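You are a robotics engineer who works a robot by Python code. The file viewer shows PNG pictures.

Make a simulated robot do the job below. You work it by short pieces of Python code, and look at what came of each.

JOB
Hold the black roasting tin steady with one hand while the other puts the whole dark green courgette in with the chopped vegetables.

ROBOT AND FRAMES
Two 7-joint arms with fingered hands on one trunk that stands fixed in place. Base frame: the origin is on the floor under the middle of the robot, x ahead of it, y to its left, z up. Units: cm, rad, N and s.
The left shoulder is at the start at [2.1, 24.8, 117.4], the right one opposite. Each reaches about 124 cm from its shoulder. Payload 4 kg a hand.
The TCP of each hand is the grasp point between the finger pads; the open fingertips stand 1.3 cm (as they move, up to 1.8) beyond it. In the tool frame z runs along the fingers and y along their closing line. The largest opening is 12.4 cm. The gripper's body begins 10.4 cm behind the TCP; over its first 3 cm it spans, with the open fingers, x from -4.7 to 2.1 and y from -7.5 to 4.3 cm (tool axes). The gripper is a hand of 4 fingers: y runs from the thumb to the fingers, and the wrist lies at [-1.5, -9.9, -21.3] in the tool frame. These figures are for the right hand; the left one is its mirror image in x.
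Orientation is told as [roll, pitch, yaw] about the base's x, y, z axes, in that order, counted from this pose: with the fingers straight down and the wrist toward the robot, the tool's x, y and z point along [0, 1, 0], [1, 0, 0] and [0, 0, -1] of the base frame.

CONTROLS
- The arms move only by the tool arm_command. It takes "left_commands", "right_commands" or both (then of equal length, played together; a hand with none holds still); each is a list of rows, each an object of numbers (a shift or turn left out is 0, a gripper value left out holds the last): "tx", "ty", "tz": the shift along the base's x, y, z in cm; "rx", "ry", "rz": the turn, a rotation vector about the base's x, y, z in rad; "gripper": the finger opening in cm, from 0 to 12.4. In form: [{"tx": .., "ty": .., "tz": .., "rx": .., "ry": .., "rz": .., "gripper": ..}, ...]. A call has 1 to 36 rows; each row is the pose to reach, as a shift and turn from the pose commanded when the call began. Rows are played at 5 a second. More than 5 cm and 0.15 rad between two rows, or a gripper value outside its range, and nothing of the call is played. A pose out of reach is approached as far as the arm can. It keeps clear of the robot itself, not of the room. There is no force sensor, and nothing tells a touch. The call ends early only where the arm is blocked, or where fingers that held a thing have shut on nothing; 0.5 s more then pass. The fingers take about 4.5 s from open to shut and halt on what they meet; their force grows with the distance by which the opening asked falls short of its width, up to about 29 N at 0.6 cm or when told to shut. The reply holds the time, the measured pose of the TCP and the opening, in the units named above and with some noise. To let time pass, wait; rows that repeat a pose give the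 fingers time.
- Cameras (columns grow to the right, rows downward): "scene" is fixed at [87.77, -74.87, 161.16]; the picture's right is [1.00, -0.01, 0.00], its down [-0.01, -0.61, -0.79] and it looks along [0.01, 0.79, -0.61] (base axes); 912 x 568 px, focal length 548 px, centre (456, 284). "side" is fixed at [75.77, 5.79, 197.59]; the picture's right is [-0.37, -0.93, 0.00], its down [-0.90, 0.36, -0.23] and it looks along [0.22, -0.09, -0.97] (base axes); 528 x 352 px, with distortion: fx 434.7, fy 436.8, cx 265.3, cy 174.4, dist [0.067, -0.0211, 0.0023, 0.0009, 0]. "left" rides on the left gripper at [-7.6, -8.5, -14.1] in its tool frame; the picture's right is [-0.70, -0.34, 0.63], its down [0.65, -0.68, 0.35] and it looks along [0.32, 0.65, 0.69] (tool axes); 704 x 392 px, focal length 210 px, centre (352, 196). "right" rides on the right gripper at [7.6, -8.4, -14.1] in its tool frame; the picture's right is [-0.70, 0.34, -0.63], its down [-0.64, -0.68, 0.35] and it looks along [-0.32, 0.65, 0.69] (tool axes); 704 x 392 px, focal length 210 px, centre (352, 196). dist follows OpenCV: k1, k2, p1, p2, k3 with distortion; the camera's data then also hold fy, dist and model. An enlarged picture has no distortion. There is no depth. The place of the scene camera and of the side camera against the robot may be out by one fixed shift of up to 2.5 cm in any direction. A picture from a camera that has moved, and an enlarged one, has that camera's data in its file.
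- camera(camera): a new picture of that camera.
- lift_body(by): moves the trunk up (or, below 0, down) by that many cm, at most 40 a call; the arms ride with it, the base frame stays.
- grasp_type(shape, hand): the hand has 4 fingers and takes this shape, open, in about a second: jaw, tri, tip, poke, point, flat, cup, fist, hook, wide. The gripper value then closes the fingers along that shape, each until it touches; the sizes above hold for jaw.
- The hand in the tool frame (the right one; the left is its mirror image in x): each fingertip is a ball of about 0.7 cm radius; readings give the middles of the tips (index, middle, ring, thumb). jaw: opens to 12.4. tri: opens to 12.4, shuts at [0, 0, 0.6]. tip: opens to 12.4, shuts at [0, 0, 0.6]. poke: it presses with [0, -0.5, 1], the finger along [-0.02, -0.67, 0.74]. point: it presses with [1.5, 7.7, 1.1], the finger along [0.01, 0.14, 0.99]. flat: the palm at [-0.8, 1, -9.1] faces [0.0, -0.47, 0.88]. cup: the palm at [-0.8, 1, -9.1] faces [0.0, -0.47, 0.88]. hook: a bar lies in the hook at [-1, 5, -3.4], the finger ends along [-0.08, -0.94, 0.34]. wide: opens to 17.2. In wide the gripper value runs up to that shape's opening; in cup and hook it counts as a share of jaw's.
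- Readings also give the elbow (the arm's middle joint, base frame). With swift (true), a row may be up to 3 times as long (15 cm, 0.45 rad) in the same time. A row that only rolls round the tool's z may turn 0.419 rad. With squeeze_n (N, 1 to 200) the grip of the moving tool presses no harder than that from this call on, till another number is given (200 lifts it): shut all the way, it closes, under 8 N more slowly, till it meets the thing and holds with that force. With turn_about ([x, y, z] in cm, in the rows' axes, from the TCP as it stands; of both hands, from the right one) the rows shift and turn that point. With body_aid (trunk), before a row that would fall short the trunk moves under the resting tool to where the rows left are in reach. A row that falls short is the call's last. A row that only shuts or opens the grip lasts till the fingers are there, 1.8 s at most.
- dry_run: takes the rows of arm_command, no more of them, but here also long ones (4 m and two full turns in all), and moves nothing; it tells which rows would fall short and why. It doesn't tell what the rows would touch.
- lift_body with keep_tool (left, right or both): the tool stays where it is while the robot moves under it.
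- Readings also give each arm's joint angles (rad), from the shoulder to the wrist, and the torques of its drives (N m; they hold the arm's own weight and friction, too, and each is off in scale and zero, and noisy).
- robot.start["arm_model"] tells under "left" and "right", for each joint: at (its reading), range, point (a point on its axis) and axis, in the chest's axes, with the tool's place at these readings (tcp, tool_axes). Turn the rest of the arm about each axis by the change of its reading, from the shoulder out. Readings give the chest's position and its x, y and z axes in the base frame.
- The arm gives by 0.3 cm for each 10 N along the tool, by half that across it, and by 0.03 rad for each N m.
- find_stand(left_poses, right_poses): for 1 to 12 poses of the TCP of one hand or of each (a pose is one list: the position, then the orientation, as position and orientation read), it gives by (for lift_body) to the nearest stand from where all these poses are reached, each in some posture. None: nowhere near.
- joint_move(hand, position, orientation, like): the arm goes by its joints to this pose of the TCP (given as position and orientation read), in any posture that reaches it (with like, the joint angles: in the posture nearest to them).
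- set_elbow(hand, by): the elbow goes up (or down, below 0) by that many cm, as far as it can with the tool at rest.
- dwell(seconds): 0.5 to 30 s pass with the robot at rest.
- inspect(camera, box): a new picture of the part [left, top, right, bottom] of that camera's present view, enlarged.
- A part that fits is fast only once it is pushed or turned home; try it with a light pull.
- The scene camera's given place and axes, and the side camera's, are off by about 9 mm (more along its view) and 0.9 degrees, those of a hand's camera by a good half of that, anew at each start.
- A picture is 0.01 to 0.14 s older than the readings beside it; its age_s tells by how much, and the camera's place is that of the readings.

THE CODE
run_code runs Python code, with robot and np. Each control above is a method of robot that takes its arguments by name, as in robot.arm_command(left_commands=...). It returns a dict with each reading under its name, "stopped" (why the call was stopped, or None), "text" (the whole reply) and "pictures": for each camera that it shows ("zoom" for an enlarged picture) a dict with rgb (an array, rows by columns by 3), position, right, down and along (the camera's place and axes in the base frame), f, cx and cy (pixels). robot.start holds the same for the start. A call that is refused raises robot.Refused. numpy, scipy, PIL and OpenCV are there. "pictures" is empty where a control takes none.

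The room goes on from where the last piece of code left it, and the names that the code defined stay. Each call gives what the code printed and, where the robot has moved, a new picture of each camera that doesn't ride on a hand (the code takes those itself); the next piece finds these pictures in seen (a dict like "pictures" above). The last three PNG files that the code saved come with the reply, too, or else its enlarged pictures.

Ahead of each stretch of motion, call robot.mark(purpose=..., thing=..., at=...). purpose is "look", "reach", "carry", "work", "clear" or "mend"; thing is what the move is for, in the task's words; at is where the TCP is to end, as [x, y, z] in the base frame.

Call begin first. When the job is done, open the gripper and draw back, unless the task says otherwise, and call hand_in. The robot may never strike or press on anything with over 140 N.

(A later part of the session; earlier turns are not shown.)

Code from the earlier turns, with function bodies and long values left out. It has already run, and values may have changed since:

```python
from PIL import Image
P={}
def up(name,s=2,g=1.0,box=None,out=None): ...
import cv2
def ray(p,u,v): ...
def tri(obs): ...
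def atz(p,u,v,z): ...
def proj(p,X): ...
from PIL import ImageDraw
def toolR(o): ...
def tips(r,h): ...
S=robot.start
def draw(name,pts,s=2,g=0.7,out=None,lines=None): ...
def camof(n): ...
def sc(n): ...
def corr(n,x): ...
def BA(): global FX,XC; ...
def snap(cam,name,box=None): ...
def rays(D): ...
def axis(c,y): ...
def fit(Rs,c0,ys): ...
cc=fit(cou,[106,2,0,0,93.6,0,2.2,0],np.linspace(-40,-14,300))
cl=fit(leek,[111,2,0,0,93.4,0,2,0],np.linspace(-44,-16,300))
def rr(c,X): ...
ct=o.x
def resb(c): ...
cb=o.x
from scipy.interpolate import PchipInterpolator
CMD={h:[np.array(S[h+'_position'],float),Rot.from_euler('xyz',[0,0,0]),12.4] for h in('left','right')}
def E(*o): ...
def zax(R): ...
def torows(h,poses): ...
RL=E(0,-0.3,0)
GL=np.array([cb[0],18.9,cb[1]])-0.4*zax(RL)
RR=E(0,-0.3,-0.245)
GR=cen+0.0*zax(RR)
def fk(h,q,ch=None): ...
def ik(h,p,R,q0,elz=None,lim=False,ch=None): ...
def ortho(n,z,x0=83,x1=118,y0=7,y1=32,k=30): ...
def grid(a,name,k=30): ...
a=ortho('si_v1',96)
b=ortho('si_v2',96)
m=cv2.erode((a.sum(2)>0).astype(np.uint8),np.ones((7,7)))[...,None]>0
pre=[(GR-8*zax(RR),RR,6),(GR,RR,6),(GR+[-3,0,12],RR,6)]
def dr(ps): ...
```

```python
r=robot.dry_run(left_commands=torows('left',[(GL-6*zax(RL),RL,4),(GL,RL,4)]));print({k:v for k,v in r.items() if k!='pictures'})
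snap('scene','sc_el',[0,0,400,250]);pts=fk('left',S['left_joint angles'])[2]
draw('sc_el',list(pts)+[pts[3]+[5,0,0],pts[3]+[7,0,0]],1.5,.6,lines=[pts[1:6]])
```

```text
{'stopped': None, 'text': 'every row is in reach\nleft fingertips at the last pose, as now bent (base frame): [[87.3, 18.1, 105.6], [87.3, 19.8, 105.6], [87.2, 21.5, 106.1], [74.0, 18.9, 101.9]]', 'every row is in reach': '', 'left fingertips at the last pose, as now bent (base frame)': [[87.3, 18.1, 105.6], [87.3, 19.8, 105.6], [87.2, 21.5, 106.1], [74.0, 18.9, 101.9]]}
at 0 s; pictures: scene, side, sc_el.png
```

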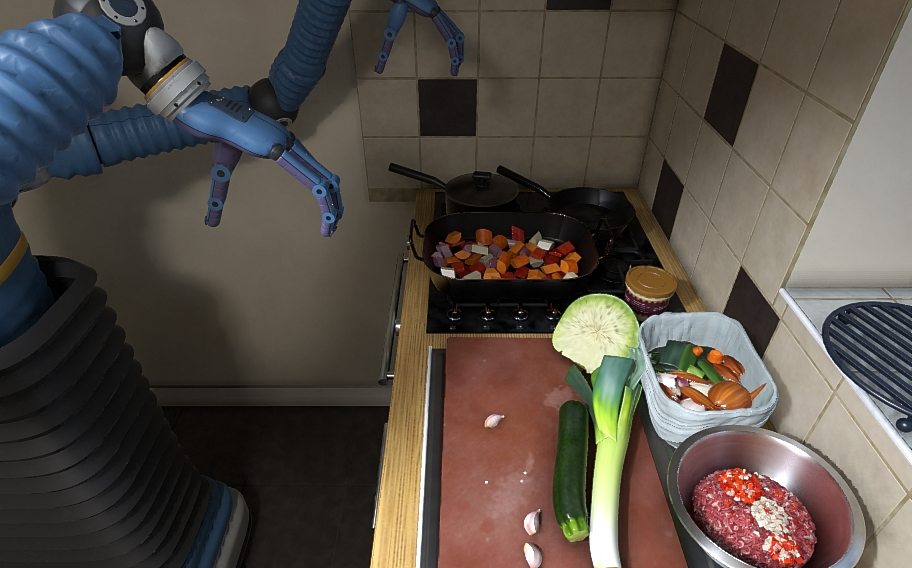

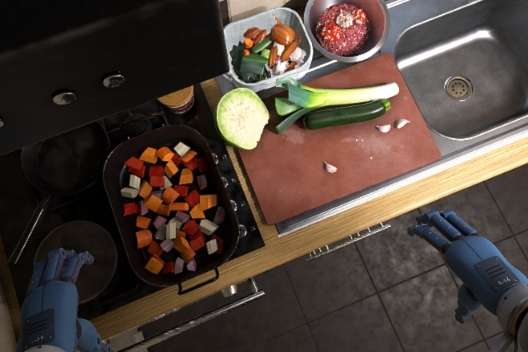

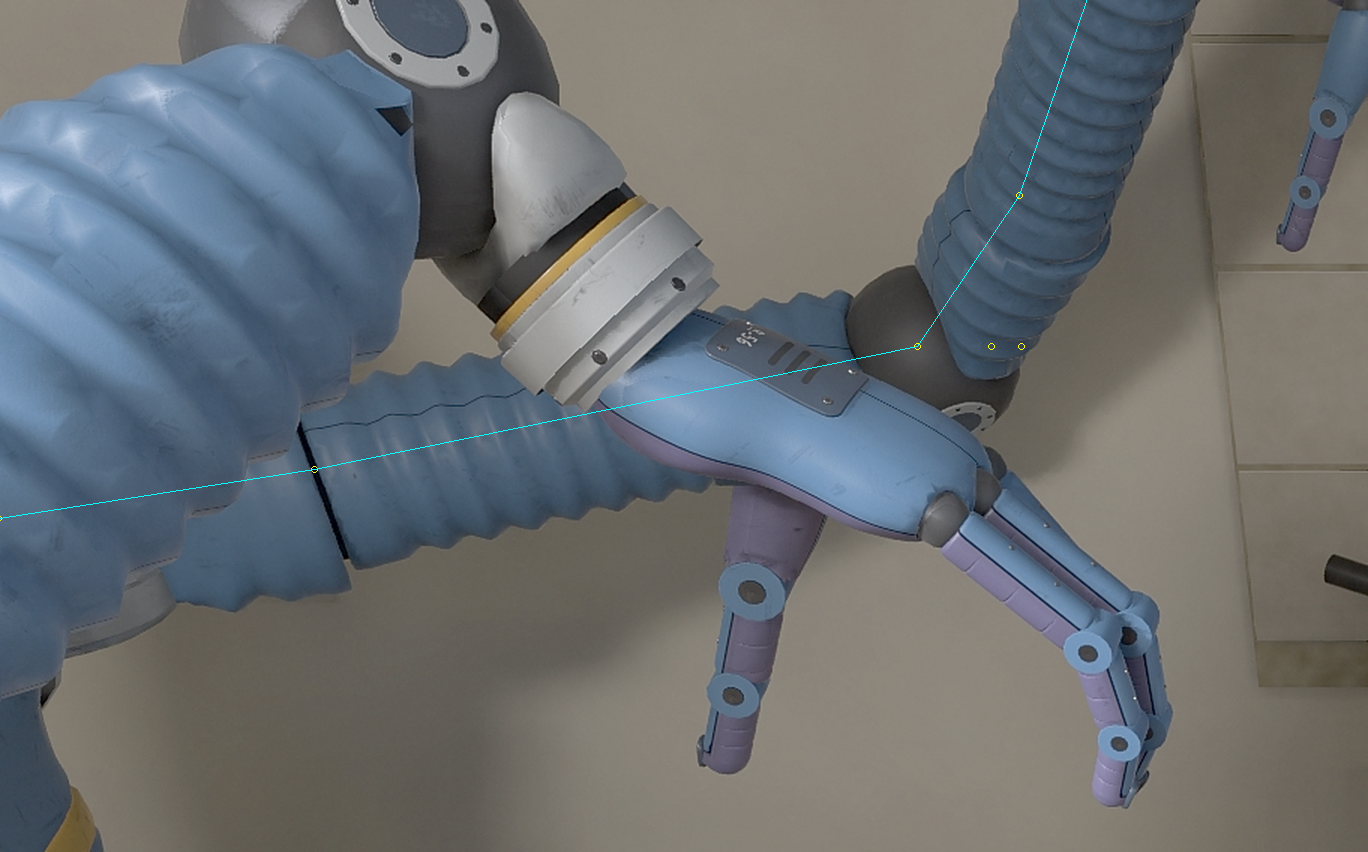

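```python
RL=E(0,-0.2,0);GL=np.array([cb[0],18.9,cb[1]])-0.4*zax(RL);PL=GL-7*zax(RL)
q0=np.array(S['left_joint angles'])
for elz in (104,101,98,95):
    q,e,pts=ik('left',PL,RL,q0,elz);print(elz,q,round(e,2),pts[3])
    print('   path',[fk('left',q0+(q-q0)*s)[0].round(1).tolist() for s in (.25,.5,.75)],[fk('left',q0+(q-q0)*s)[2][3][1].round(1) for s in (.25,.5,.75)])
    q2,e,pts=ik('left',GL,RL,q);print('   at grasp',q2,pts[3])
```

```text
104 [ 1.25  0.65 -0.81  1.89  0.7  -1.63  0.83] 0.0 [ 42.9   54.33 104.  ]
   path [[82.3, 27.4, 126.8], [82.1, 24.8, 121.3], [81.2, 21.9, 115.9]] [np.float64(52.5), np.float64(53.1), np.float64(53.7)]
   at grasp [ 1.16  0.67 -0.85  1.88  0.63 -1.54  0.84] [ 41.35  54.75 100.7 ]
101 [ 1.18  0.6  -0.71  1.89  0.64 -1.68  0.77] 0.0 [ 43.33  52.14 101.  ]
   path [[82.2, 27.2, 126.5], [82.1, 24.6, 121.0], [81.1, 21.8, 115.6]] [np.float64(52.0), np.float64(52.0), np.float64(52.1)]
   at grasp [ 1.1   0.61 -0.74  1.88  0.58 -1.59  0.78] [41.47 52.65 97.61]
98 [ 1.12  0.53 -0.61  1.89  0.57 -1.73  0.69] 0.0 [43.73 49.45 98.  ]
   path [[82.3, 26.9, 126.3], [82.0, 24.2, 120.7], [81.1, 21.5, 115.4]] [np.float64(51.3), np.float64(50.7), np.float64(50.1)]
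   at grasp [ 1.03  0.55 -0.64  1.88  0.52 -1.63  0.7 ] [41.55 50.03 94.51]
95 [ 1.07  0.46 -0.51  1.89  0.49 -1.78  0.61] 0.0 [44.07 46.09 95.  ]
   path [[82.3, 26.5, 126.2], [82.1, 23.6, 120.5], [81.1, 21.0, 115.3]] [np.float64(50.5), np.float64(49.0), np.float64(47.6)]
   at grasp [ 0.97  0.47 -0.54  1.88  0.44 -1.68  0.61] [41.59 46.72 91.37]
at 0 s; pictures: none, as the robot has not moved
```

```python
q,e,pts=ik('left',PL,RL,q0,96)
def show(r):
    print({k:r[k] for k in r if k not in('pictures','text','chest axes')})
robot.mark(purpose='reach',thing='black roasting tin',at=GL.round(1).tolist())
r=robot.joint_move(hand='left',position=PL.tolist(),orientation=[0,-0.2,0],like=q.tolist());show(r);LAST=r
CMD['left']=[PL.copy(),RL,12.4]
snap('left','L1',[280,140,500,370])
BAR=[[cb[0],15.4,cb[1]],[cb[0],23.6,cb[1]]]
draw('L1',list(tips(r,'left')),2,.6,lines=[BAR])
```

```text
{'stopped': 'stopped (left hand): the arm was blocked; the commanded pose is now the measured one', 't': 1.4, 'left_position': [82.34, 23.13, 119.64], 'left_orientation': [0.038, -0.156, 0.038], 'left_gripper_width': 12.37, 'left_shape': 'jaw', 'left_fingertips': [[-0.8, 6.94, 0.46], [0.96, 6.9, 0.52], [2.51, 7.06, -0.01], [-0.03, -6.88, 0.05]], 'left_joint angles': [1.511, 0.702, -0.955, 1.74, 0.873, -1.648, 0.812], 'left_joint torques': [32.41, 2.24, 16.67, 3.5, -0.54, 1.06, -0.1], 'left_elbow': [43.79, 56.2, 114.63], 'right_position': [67.93, -18.78, 128.0], 'right_orientation': [0.001, 0.003, 0.0], 'right_gripper_width': 12.36, 'right_shape': 'jaw', 'right_fingertips': [[0.75, 6.81, 0.52], [-0.85, 6.92, 0.57], [-2.64, 7.02, -0.02], [0.04, -6.86, 0.16]], 'right_joint angles': [1.991, 0.815, -1.36, 1.897, -1.752, 1.635, -2.086], 'right_joint torques': [35.07, -5.0, 14.52, -3.06, -0.78, -0.33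, 0.14], 'right_elbow': [37.56, -60.23, 131.8], 'trunk travel left (down, up)': [-33.1, 14.6], 'chest position': [-1.31, -0.06, 117.36], 'stopped (left hand)': 'the arm was blocked; the commanded pose is now the measured one'}
at 1 s; pictures: scene, side, L1.png
```

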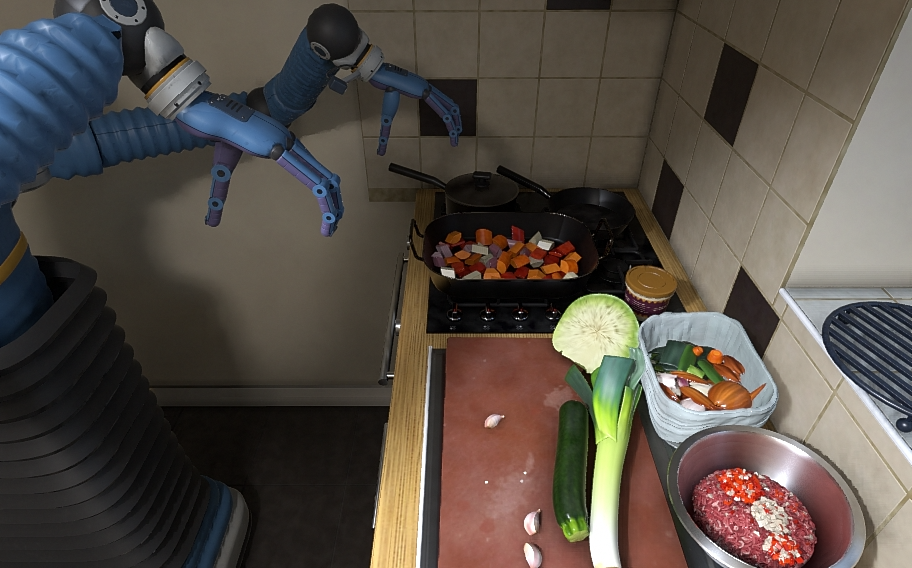

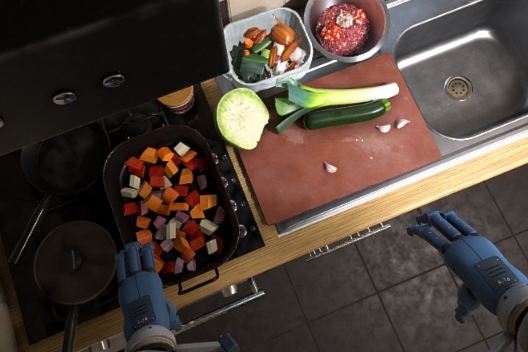

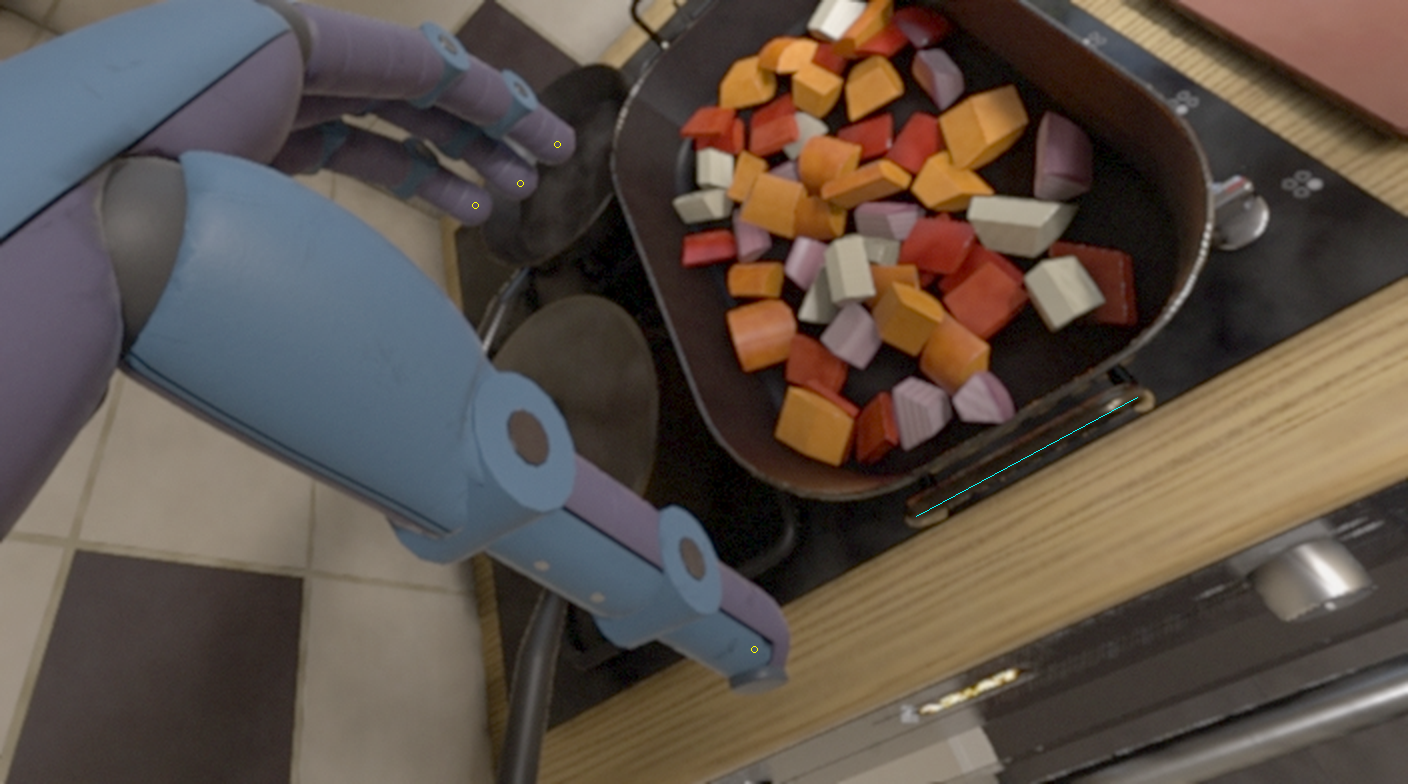

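```python
def sync(r,h): CMD[h][0]=np.array(r[h+'_position'],float);CMD[h][1]=E(*r[h+'_orientation'])
sync(LAST,'left')
for elz in (110,106,103,101):
    q,e,pts=ik('left',CMD['left'][0],CMD['left'][1],LAST['left_joint angles'],elz);print(elz,q,round(e,2),pts[3])
robot.mark(purpose='mend',thing='black roasting tin',at=CMD['left'][0].round(1).tolist())
r=robot.set_elbow(hand='left',by=-14);show(r);LAST=r
```

```text
110 [ 1.39  0.63 -0.79  1.73  0.77 -1.73  0.72] 0.0 [ 45.21  53.13 110.  ]
106 [ 1.31  0.54 -0.64  1.73  0.65 -1.8   0.63] 0.0 [ 46.44  49.71 106.  ]
103 [ 1.25  0.46 -0.52  1.73  0.55 -1.86  0.54] 0.0 [ 47.34  46.31 103.  ]
101 [ 1.21  0.4  -0.43  1.73  0.47 -1.9   0.47] 0.0 [ 47.92  43.45 101.01]
{'stopped': None, 't': 3.0, 'left_position': [82.22, 23.07, 119.71], 'left_orientation': [0.037, -0.158, 0.037], 'left_gripper_width': 12.37, 'left_shape': 'jaw', 'left_fingertips': [[-0.8, 6.94, 0.46], [0.96, 6.9, 0.52], [2.51, 7.06, -0.01], [-0.03, -6.88, 0.05]], 'left_joint angles': [1.22, 0.403, -0.438, 1.742, 0.478, -1.911, 0.482], 'left_joint torques': [34.11, 3.91, 10.35, 7.7, -0.18, 1.3, -0.12], 'left_elbow': [47.92, 43.88, 101.17], 'right_position': [67.9, -18.82, 127.98], 'right_orientation': [0.001, 0.003, 0.0], 'right_gripper_width': 12.36, 'right_shape': 'jaw', 'right_fingertips': [[0.75, 6.81, 0.52], [-0.85, 6.92, 0.57], [-2.64, 7.02, -0.02], [0.04, -6.86, 0.16]], 'right_joint angles': [1.991, 0.815, -1.36, 1.899, -1.752, 1.635, -2.084], 'right_joint torques': [34.2, -4.9, 13.37, -3.62, -1.1, -0.37, 0.03], 'right_elbow': [37.45, -60.38, 131.74], 'trunk travel left (down, up)': [-33.1, 14.6], 'chest position': [-1.2, -0.05, 117.38]}
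at 3 s; pictures: scene, side
```

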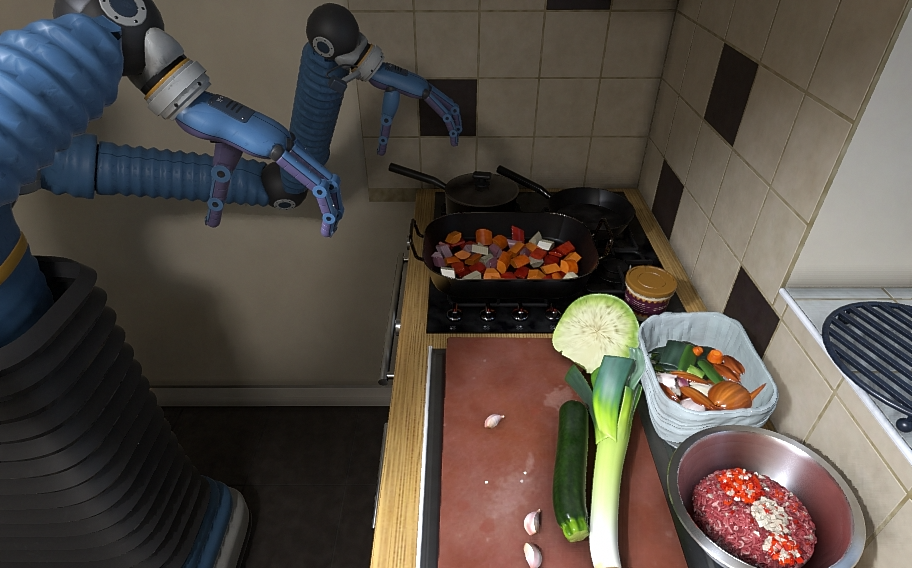

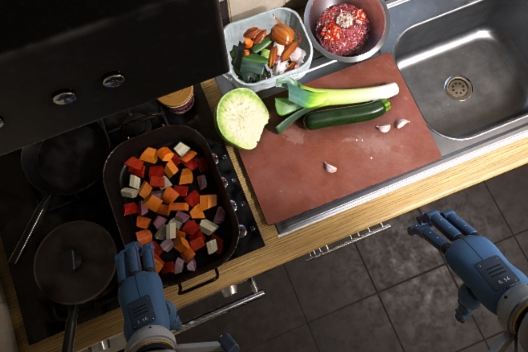

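```python
def path(h,wps,n,ramp=0.25):
    p0,R0,g0=CMD[h];W=[(p0,R0,g0)]+list(wps)
    V=np.array([np.r_[p,R.as_euler('xyz'),g] for p,R,g in W])
    d=np.r_[0,np.cumsum(np.maximum(np.maximum(np.linalg.norm(np.diff(V[:,:3],axis=0),axis=1),33*np.linalg.norm(np.diff(V[:,3:6],axis=0),axis=1)),0.3))]
    t=(np.arange(n)+.5)/n;v=np.minimum(1,np.minimum(t,1-t)/ramp+0.1);s=np.cumsum(v)/v.sum()
    return [(x[:3],E(*x[3:6]),float(np.clip(x[6],0,12.4))) for x in PchipInterpolator(d,V)(s*d[-1])]
def steps(h,ps):
    A=[tuple(CMD[h])]+ps
    return max(np.linalg.norm(a[0]-b[0]) for a,b in zip(A,A[1:])),max((a[1]*b[1].inv()).magnitude() for a,b in zip(A,A[1:]))
def go(left=None,right=None,**kw):
    global LAST
    for h,ps in(('left',left),('right',right)):
        if ps: kw[h+'_commands']=torows(h,ps)
    r=robot.arm_command(**kw);LAST=r
    for h,ps in(('left',left),('right',right)):
        if ps:
            CMD[h]=[np.array(ps[-1][0]),ps[-1][1],ps[-1][2] if ps[-1][2] is not None else CMD[h][2]]
            if r['stopped']: sync(r,h)
    show(r);return r
CMD['left'][0]=np.array([82.28,23.1,119.68])
PL=GL-4*zax(RL);PR=GR-6.5*zax(RR)
pl=path('left',[(PL,RL,3.6)],16);pr=path('right',[(PR+[-6,1.2,7],E(0,-.27,-.22),6.5),(PR,RR,5.6)],16)
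print(steps('left',pl),steps('right',pr))
robot.mark(purpose='reach',thing='black roasting tin and dark green courgette',at=GL.round(1).tolist())
r=go(pl,pr)
snap('left','L2',[290,140,500,340]);draw('L2',list(tips(r,'left')),2,.6,lines=[BAR])
snap('right','R2',[220,130,440,330]);AX=axis(cc,np.linspace(-38,-18,11))[0];LX=axis(cl,np.linspace(-40,-20,11))[0]
draw('R2',list(tips(r,'right'))+[FX[k] for k in('dA','dB','dC','gar')],2,.7,lines=[AX,LX])
```

```text
(np.float64(1.001118835992495), 0.005724760713924322) (np.float64(3.721002123026515), 0.042045835525700355)
{'stopped': None, 't': 7.4, 'left_position': [79.92, 18.91, 107.99], 'left_orientation': [0.003, -0.204, -0.004], 'left_gripper_width': 3.56, 'left_shape': 'jaw', 'left_fingertips': [[-0.81, 2.5, 0.48], [0.9, 2.56, 0.58], [2.53, 2.63, -0.03], [-0.03, -2.59, 0.76]], 'left_joint angles': [1.0, 0.412, -0.456, 1.906, 0.419, -1.784, 0.546], 'left_joint torques': [31.39, 5.52, 11.43, 9.43, -0.23, 1.17, -0.08], 'left_elbow': [43.33, 44.33, 91.69], 'right_position': [104.48, -25.53, 100.29], 'right_orientation': [0.001, -0.294, -0.246], 'right_gripper_width': 5.6, 'right_shape': 'jaw', 'right_fingertips': [[0.84, 3.55, 0.52], [-0.92, 3.47, 0.55], [-2.52, 3.54, -0.01], [-0.02, -3.61, 0.67]], 'right_joint angles': [1.639, 0.565, -1.571, 1.222, -2.382, 1.051, -2.012], 'right_joint torques': [48.41, -0.02, 15.39, 0.39, -1.01, -0.31, 0.03], 'right_elbow': [47.93, -49.78, 118.08], "left joints allow a turn about the tool's z of": [3.84, -0.524], "right joints allow a turn about the tool's z of": [1.745, -0.698], 'trunk travel left (down, up)': [-33.1, 14.6], 'chest position': [-1.05, -0.13, 117.33]}
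at 7 s; pictures: scene, side, L2.png, R2.png
```

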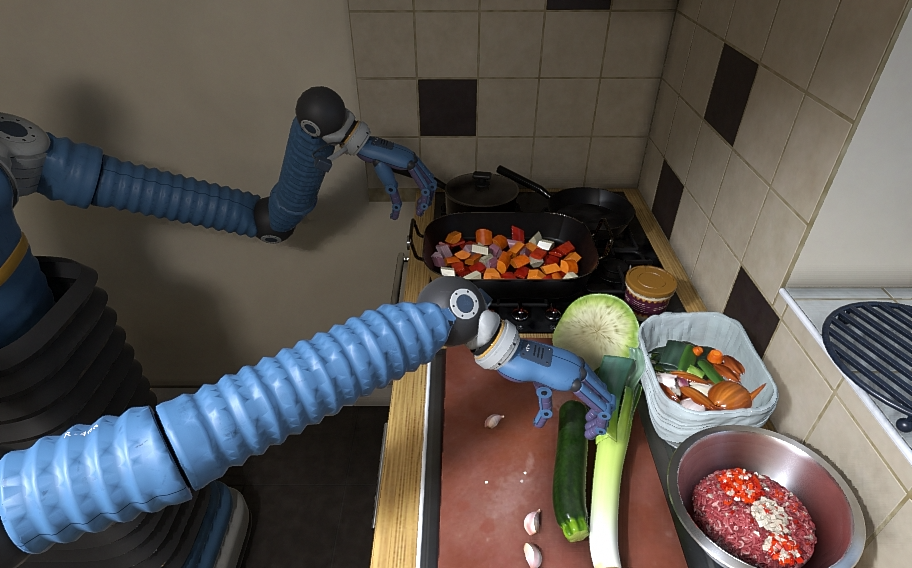

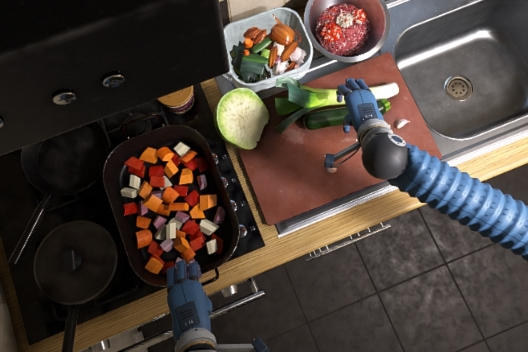

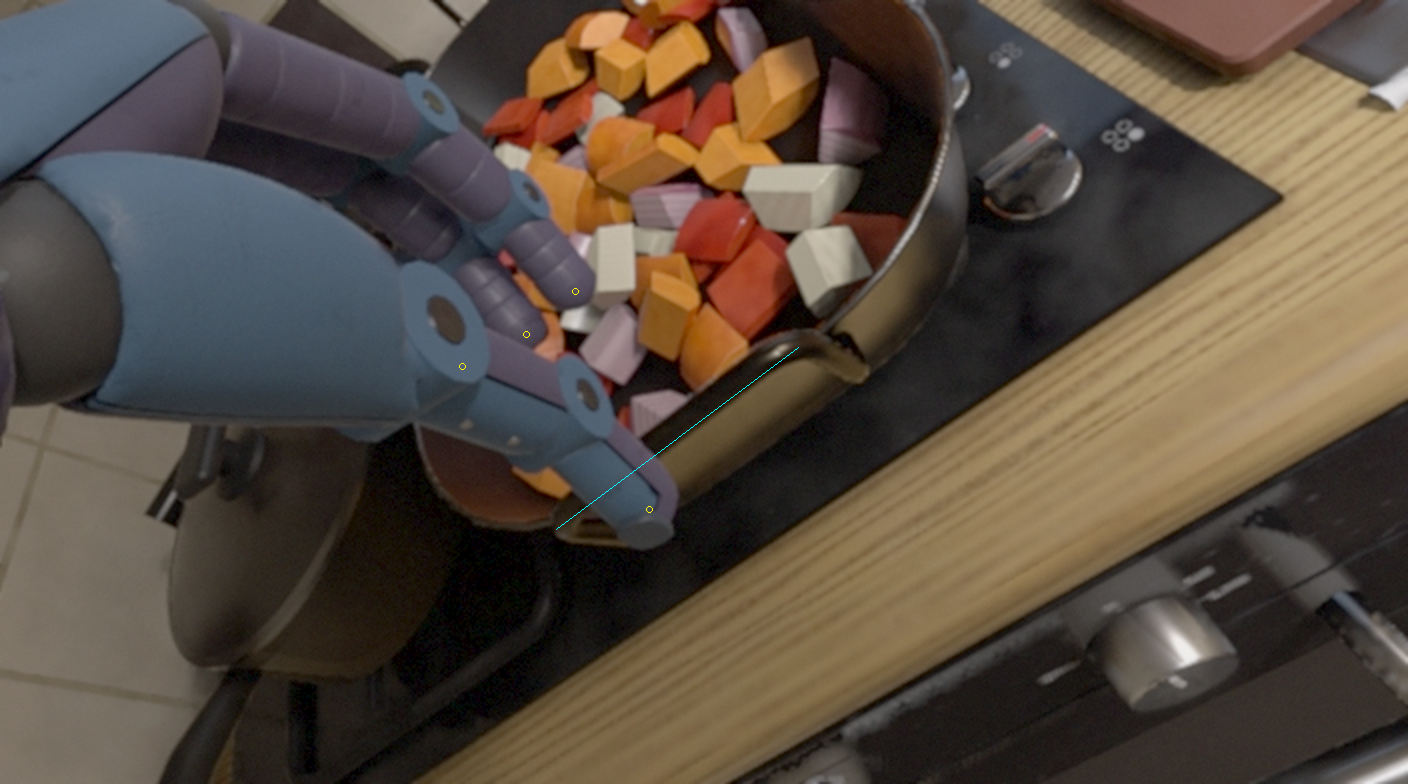

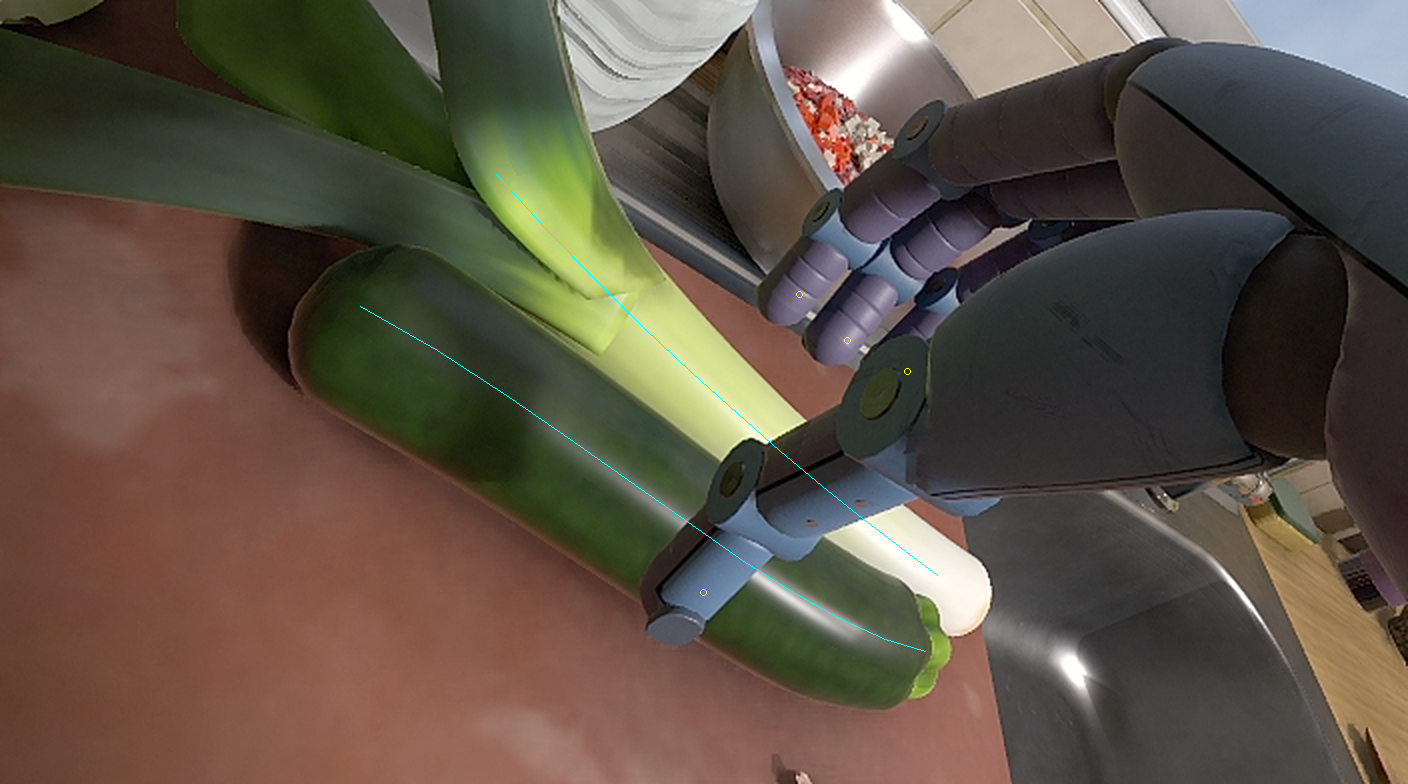

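```python
snap('scene','sc_l3',[360,150,470,260]);draw('sc_l3',list(tips(LAST,'left')),1.5,.6,lines=[BAR])
snap('scene','sc_r3',[510,350,660,520]);draw('sc_r3',list(tips(LAST,'right')),1.5,.6,lines=[AX,LX])
snap('side','si_r3',[300,65,400,150]);draw('si_r3',list(tips(LAST,'right')),2,.6,lines=[AX,LX])
print(tips(LAST,'left'),tips(LAST,'right'),PL,PR)
for i in range(4):
    r=robot.camera(camera='right');print({k:v for k,v in r.items() if k in('left_position','right_position','right_orientation')},r['pictures']['right']['position'])
```

```text
[[ 82.46  18.09 108.02]
 [ 82.55  19.8  107.94]
 [ 82.5   21.43 108.56]
 [ 77.54  18.89 106.72]] [[108.13 -25.58 100.82]
 [107.63 -27.27 100.77]
 [107.15 -28.8  101.32]
 [101.31 -24.75  98.6 ]] [ 79.99  18.9  107.79] [104.5  -25.53  99.97]
{} [ 94.67 -15.2  111.2 ]
{} [ 94.67 -15.2  111.2 ]
{} [ 94.67 -15.2  111.2 ]
{} [ 94.67 -15.2  111.2 ]
at 7 s; pictures: sc_l3.png, sc_r3.png, si_r3.png
```

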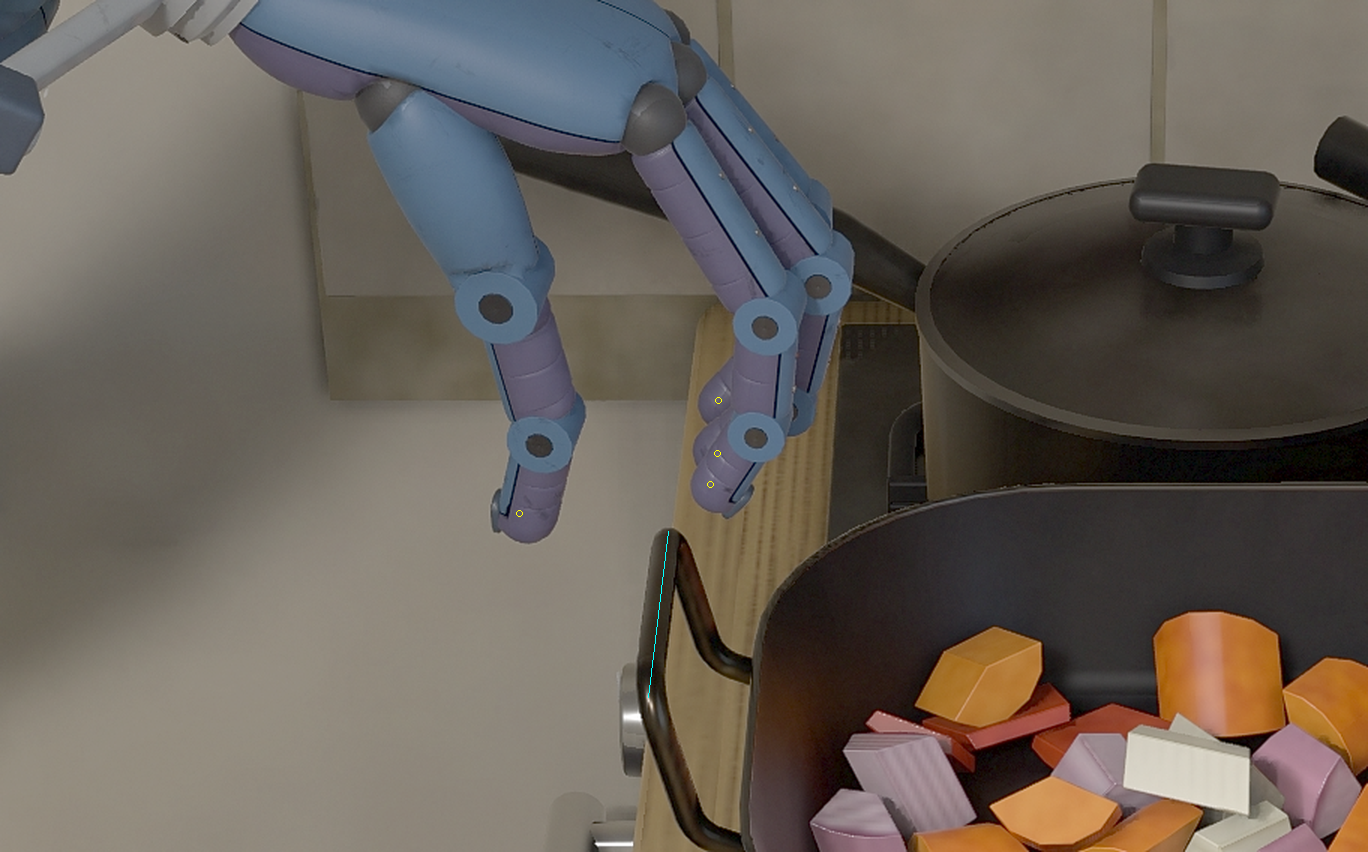

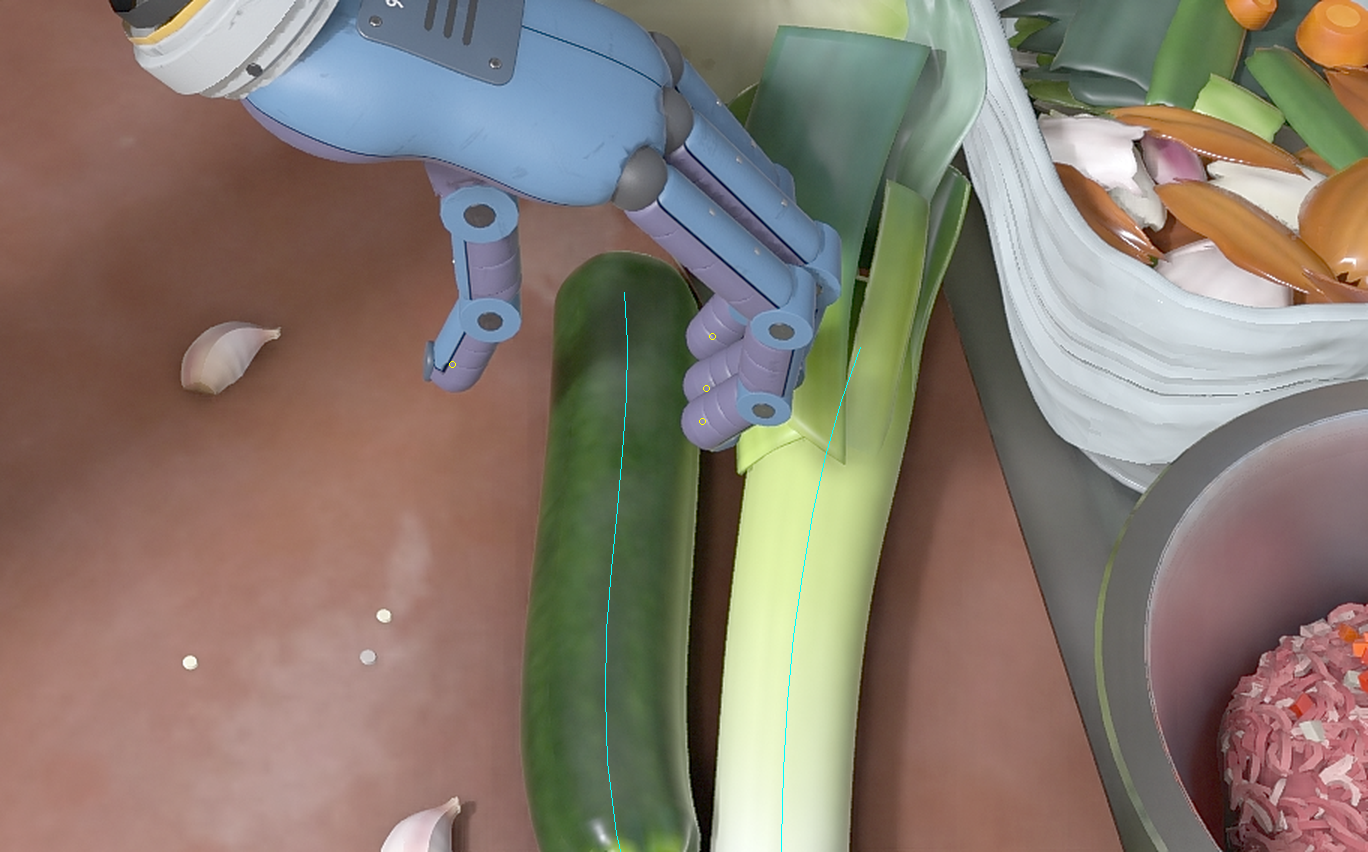

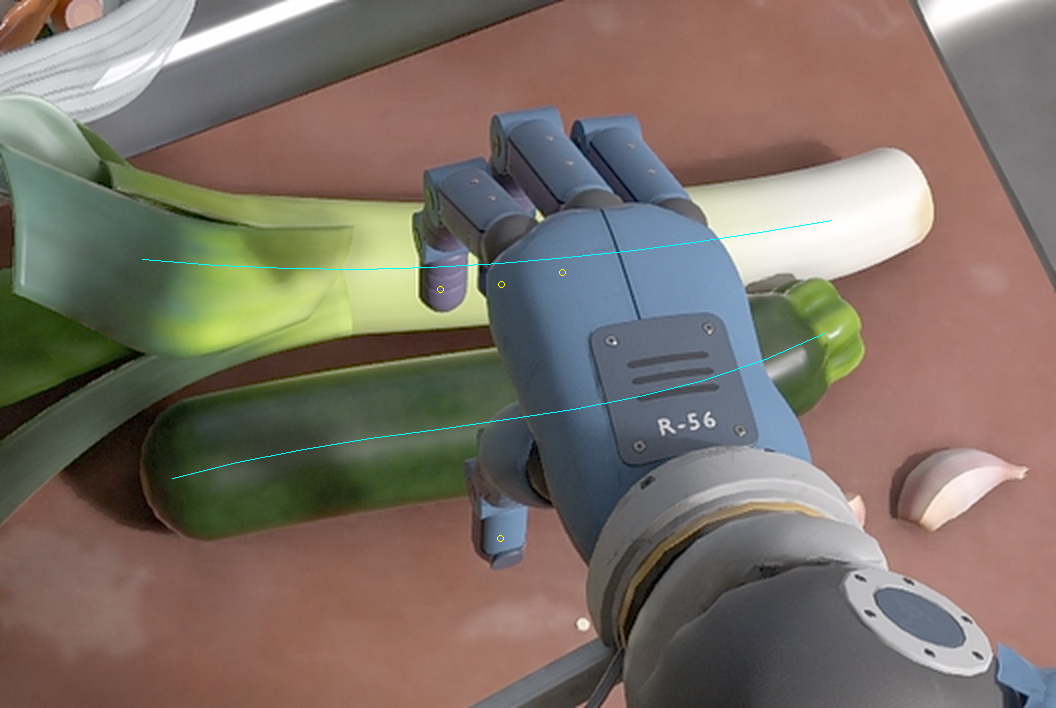

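```python
def intool(h,n,u,v,xt,s):
    o,d=ray(n,u/s,v/s);R=toolR(LAST[h+'_orientation']);o=R.T@(o-np.array(LAST[h+'_position']));d=R.T@d
    return (o+d*(xt-o[0])/d[0]).round(2)
print('R thumb IP',intool('right','sc_r3',490,320,-.8,1.5),intool('right','R2',733,484,.8,2),'MP',intool('right','sc_r3',480,215,-1,1.5),intool('right','R2',880,392,1,2))
print('R ring DIP',intool('right','sc_r3',763,410,-3.25,1.5),'PIP',intool('right','sc_r3',781,331,-3.3,1.5),'index DIP',intool('right','R2',820,212,1.55,2))
print('L thumb IP',intool('left','sc_l3',538,445,-.8,1.5),'tip',intool('left','sc_l3',529,514,0,1.5),'index DIP',intool('left','sc_l3',756,437,-1.55,1.5),'tip',intool('left','sc_l3',717,487,-.8,1.5))
```

```text
R thumb IP [-0.8  -1.92 -2.05] [ 0.8  -1.89 -0.21] MP [-1.   -1.32 -6.29] [ 1.   -0.94 -4.12]
R ring DIP [-3.25  5.31 -1.36] PIP [-3.3   6.17 -4.39] index DIP [ 1.55  5.58 -0.01]
L thumb IP [-0.8  -1.41 -1.46] tip [ 0.   -2.35  0.82] index DIP [-1.55  4.06 -1.  ] tip [-0.8   2.64  0.58]
at 7 s; pictures: none, as the robot has not moved
```

```python
GL2=GL+[-0.08,0,-0.25]
pl=path('left',[(GL2,RL,2.4)],6)+[(GL2,RL,0.0)]
robot.mark(purpose='reach',thing='black roasting tin',at=GL2.round(1).tolist())
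r=go(left=pl,squeeze_n=15)
def rimline(c=ct):
    out=[]
    for sx,sy,a0 in((1,1,0),(-1,1,90),(-1,-1,180),(1,-1,270)):
        for a in np.radians(np.linspace(a0,a0+90,8)): out.append([c[0]+sx*(c[3]-c[6])+c[6]*np.cos(a),c[1]+sy*(c[4]-c[6])+c[6]*np.sin(a),c[2]])
    return out+out[:1]
snap('scene','sc_l4',[370,170,610,320]);draw('sc_l4',list(tips(LAST,'left')),1.5,.6,lines=[BAR,rimline()])
snap('left','L4',[300,190,440,330]);draw('L4',list(tips(r,'left')),2,.6,lines=[BAR])
```

```text
{'stopped': None, 't': 10.4, 'left_position': [80.58, 18.95, 103.84], 'left_orientation': [0.006, -0.205, -0.008], 'left_gripper_width': 0.62, 'left_shape': 'jaw', 'left_fingertips': [[-0.81, 0.76, 0.4], [0.97, 0.95, 0.3], [2.43, 0.78, 0.13], [0.04, -1.05, 0.68]], 'left_joint angles': [0.942, 0.419, -0.466, 1.899, 0.394, -1.721, 0.546], 'left_joint torques': [31.12, 4.63, 10.99, 8.95, -0.5, 1.63, -0.04], 'left_elbow': [41.72, 44.42, 89.47], 'right_position': [104.48, -25.52, 100.28], 'right_orientation': [0.001, -0.294, -0.246], 'right_gripper_width': 5.6, 'right_shape': 'jaw', 'right_fingertips': [[0.84, 3.55, 0.52], [-0.92, 3.47, 0.55], [-2.52, 3.54, -0.01], [-0.02, -3.61, 0.67]], 'right_joint angles': [1.637, 0.564, -1.571, 1.22, -2.382, 1.051, -2.012], 'right_joint torques': [49.35, -1.09, 14.53, 0.44, -0.99, -0.28, 0.01], 'right_elbow': [48.14, -49.38, 117.96], "left joints allow a turn about the tool's z of": [3.84, -0.698], 'trunk travel left (down, up)': [-33.1, 14.6], 'chest position': [-1.09, -0.13, 117.33]}
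at 10 s; pictures: scene, side, sc_l4.png, L4.png
```

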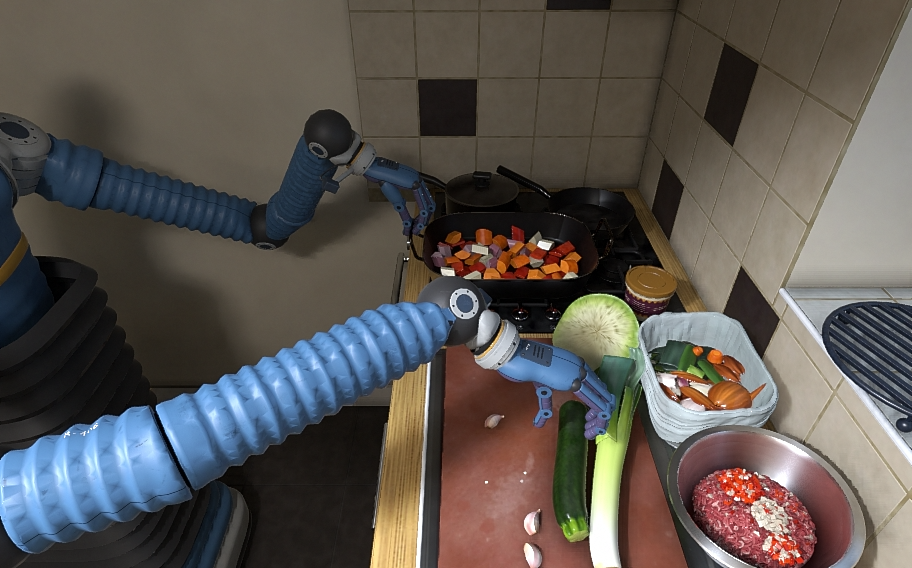

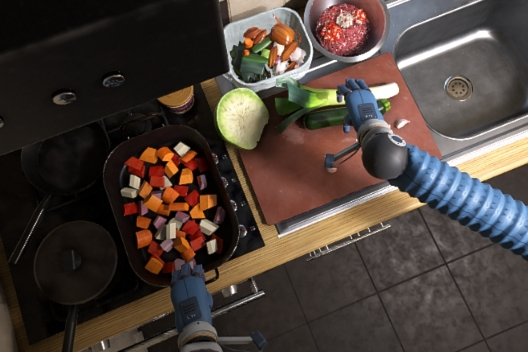

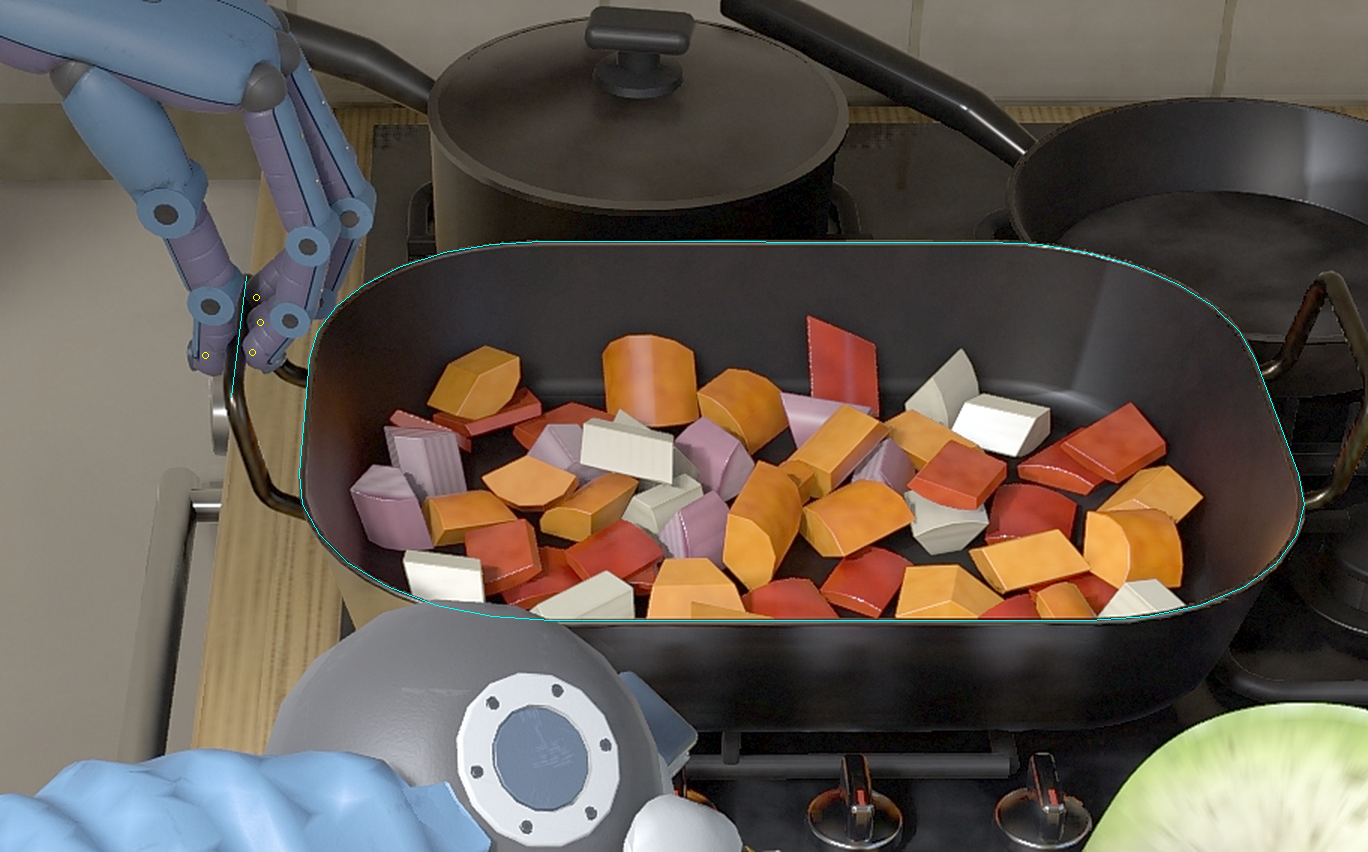

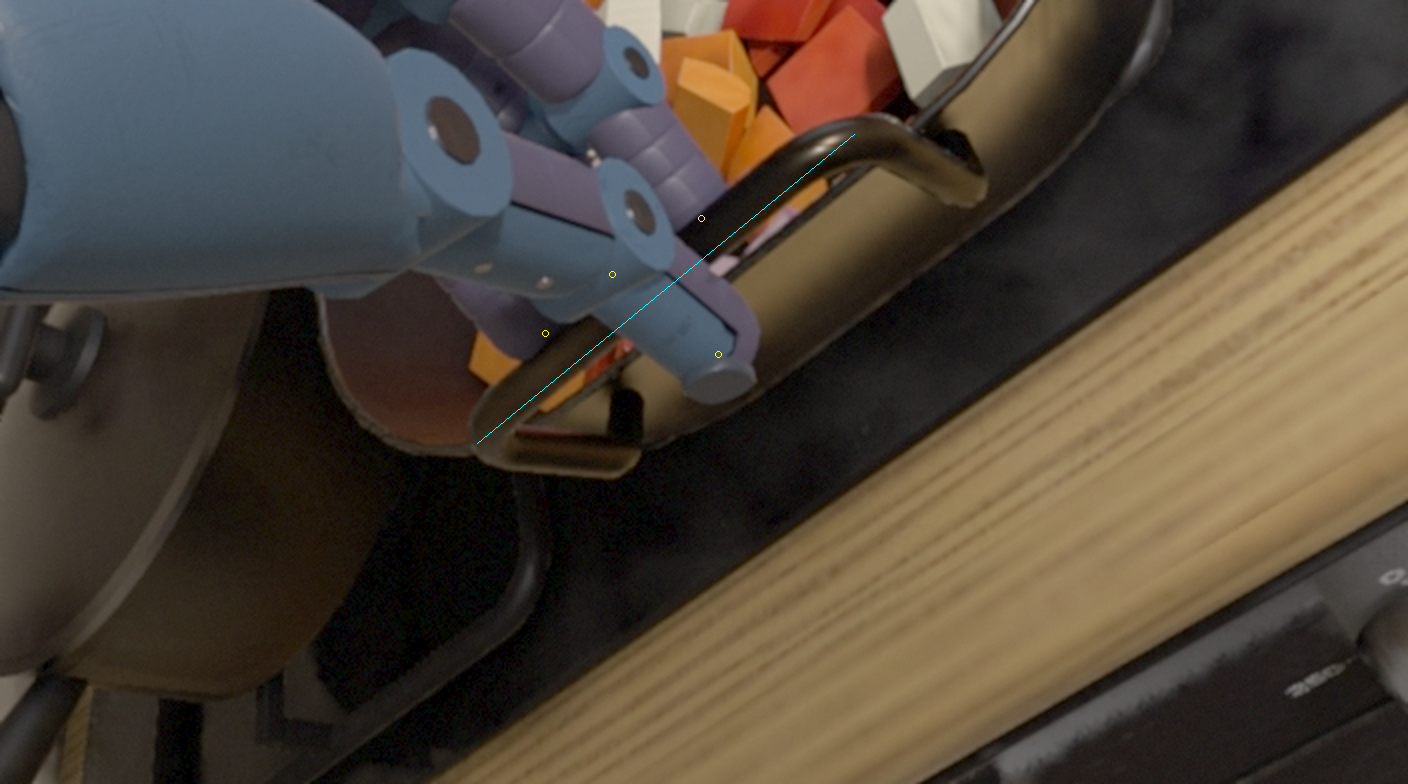

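```python
CMD['right'][0]=np.array([104.48,-25.52,100.28]);CMD['right'][1]=E(0,-0.295,-0.245)
cen=axis(cc,np.array([-26.8]))[0][0];cd=np.array([np.cos(.245),-np.sin(.245),0])
RG=E(0,-0.17,-0.245)
def at(s,z): p=cen+s*cd;p[2]=z;return p
pr=path('right',[(at(-1.35,96.5),RG,6.8),(at(-1.3,94.7),RG,6.8)],7,ramp=.2)+[(at(-1.3,94.25),RG,6.2),(at(-1.3,93.85),RG,5.6),(at(-1.3,93.85),RG,0.0)]
robot.mark(purpose='reach',thing='dark green courgette',at=pr[-1][0].round(1).tolist())
r=go(right=pr,squeeze_n=20)
snap('scene','sc_r5',[510,370,660,560]);draw('sc_r5',list(tips(LAST,'right')),1.5,.6,lines=[AX,LX])
snap('side','si_r5',[280,60,410,150]);draw('si_r5',list(tips(LAST,'right')),2,.6,lines=[AX,LX])
snap('right','R5',[220,130,460,350]);draw('R5',list(tips(r,'right')),2,.6,lines=[AX,LX]);print(tips(r,'right'))
```

```text
{'stopped': None, 't': 13.2, 'left_position': [80.59, 18.96, 103.84], 'left_orientation': [0.006, -0.205, -0.008], 'left_gripper_width': 0.42, 'left_shape': 'jaw', 'left_fingertips': [[-0.78, 0.8, 0.49], [0.97, 0.95, 0.3], [2.57, 0.84, -0.03], [0.04, -1.05, 0.68]], 'left_joint angles': [0.942, 0.419, -0.466, 1.899, 0.394, -1.721, 0.546], 'left_joint torques': [31.26, 4.83, 10.88, 8.97, -0.68, 1.78, -0.01], 'left_elbow': [41.72, 44.42, 89.47], 'right_position': [104.88, -26.45, 93.84], 'right_orientation': [0.002, -0.177, -0.244], 'right_gripper_width': 4.64, 'right_shape': 'jaw', 'right_fingertips': [[0.74, 3.15, 0.36], [-0.84, 3.13, 0.56], [-2.54, 3.31, 0.0], [-0.02, -2.22, 0.87]], 'right_joint angles': [1.587, 0.532, -1.573, 1.117, -2.278, 1.023, -2.101], 'right_joint torques': [48.06, 0.21, 14.44, 0.13, -0.54, -0.03, 0.19], 'right_elbow': [48.75, -48.28, 115.64], "right joints allow a turn about the tool's z of": [1.396, -0.524], 'trunk travel left (down, up)':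 [-33.1, 14.6], 'chest position': [-1.08, -0.12, 117.33]}
[[108.13 -26.5   94.04]
 [107.76 -28.03  93.84]
 [107.43 -29.7   94.42]
 [102.9  -25.98  92.59]]
at 13 s; pictures: scene, side, sc_r5.png, si_r5.png, R5.png
```

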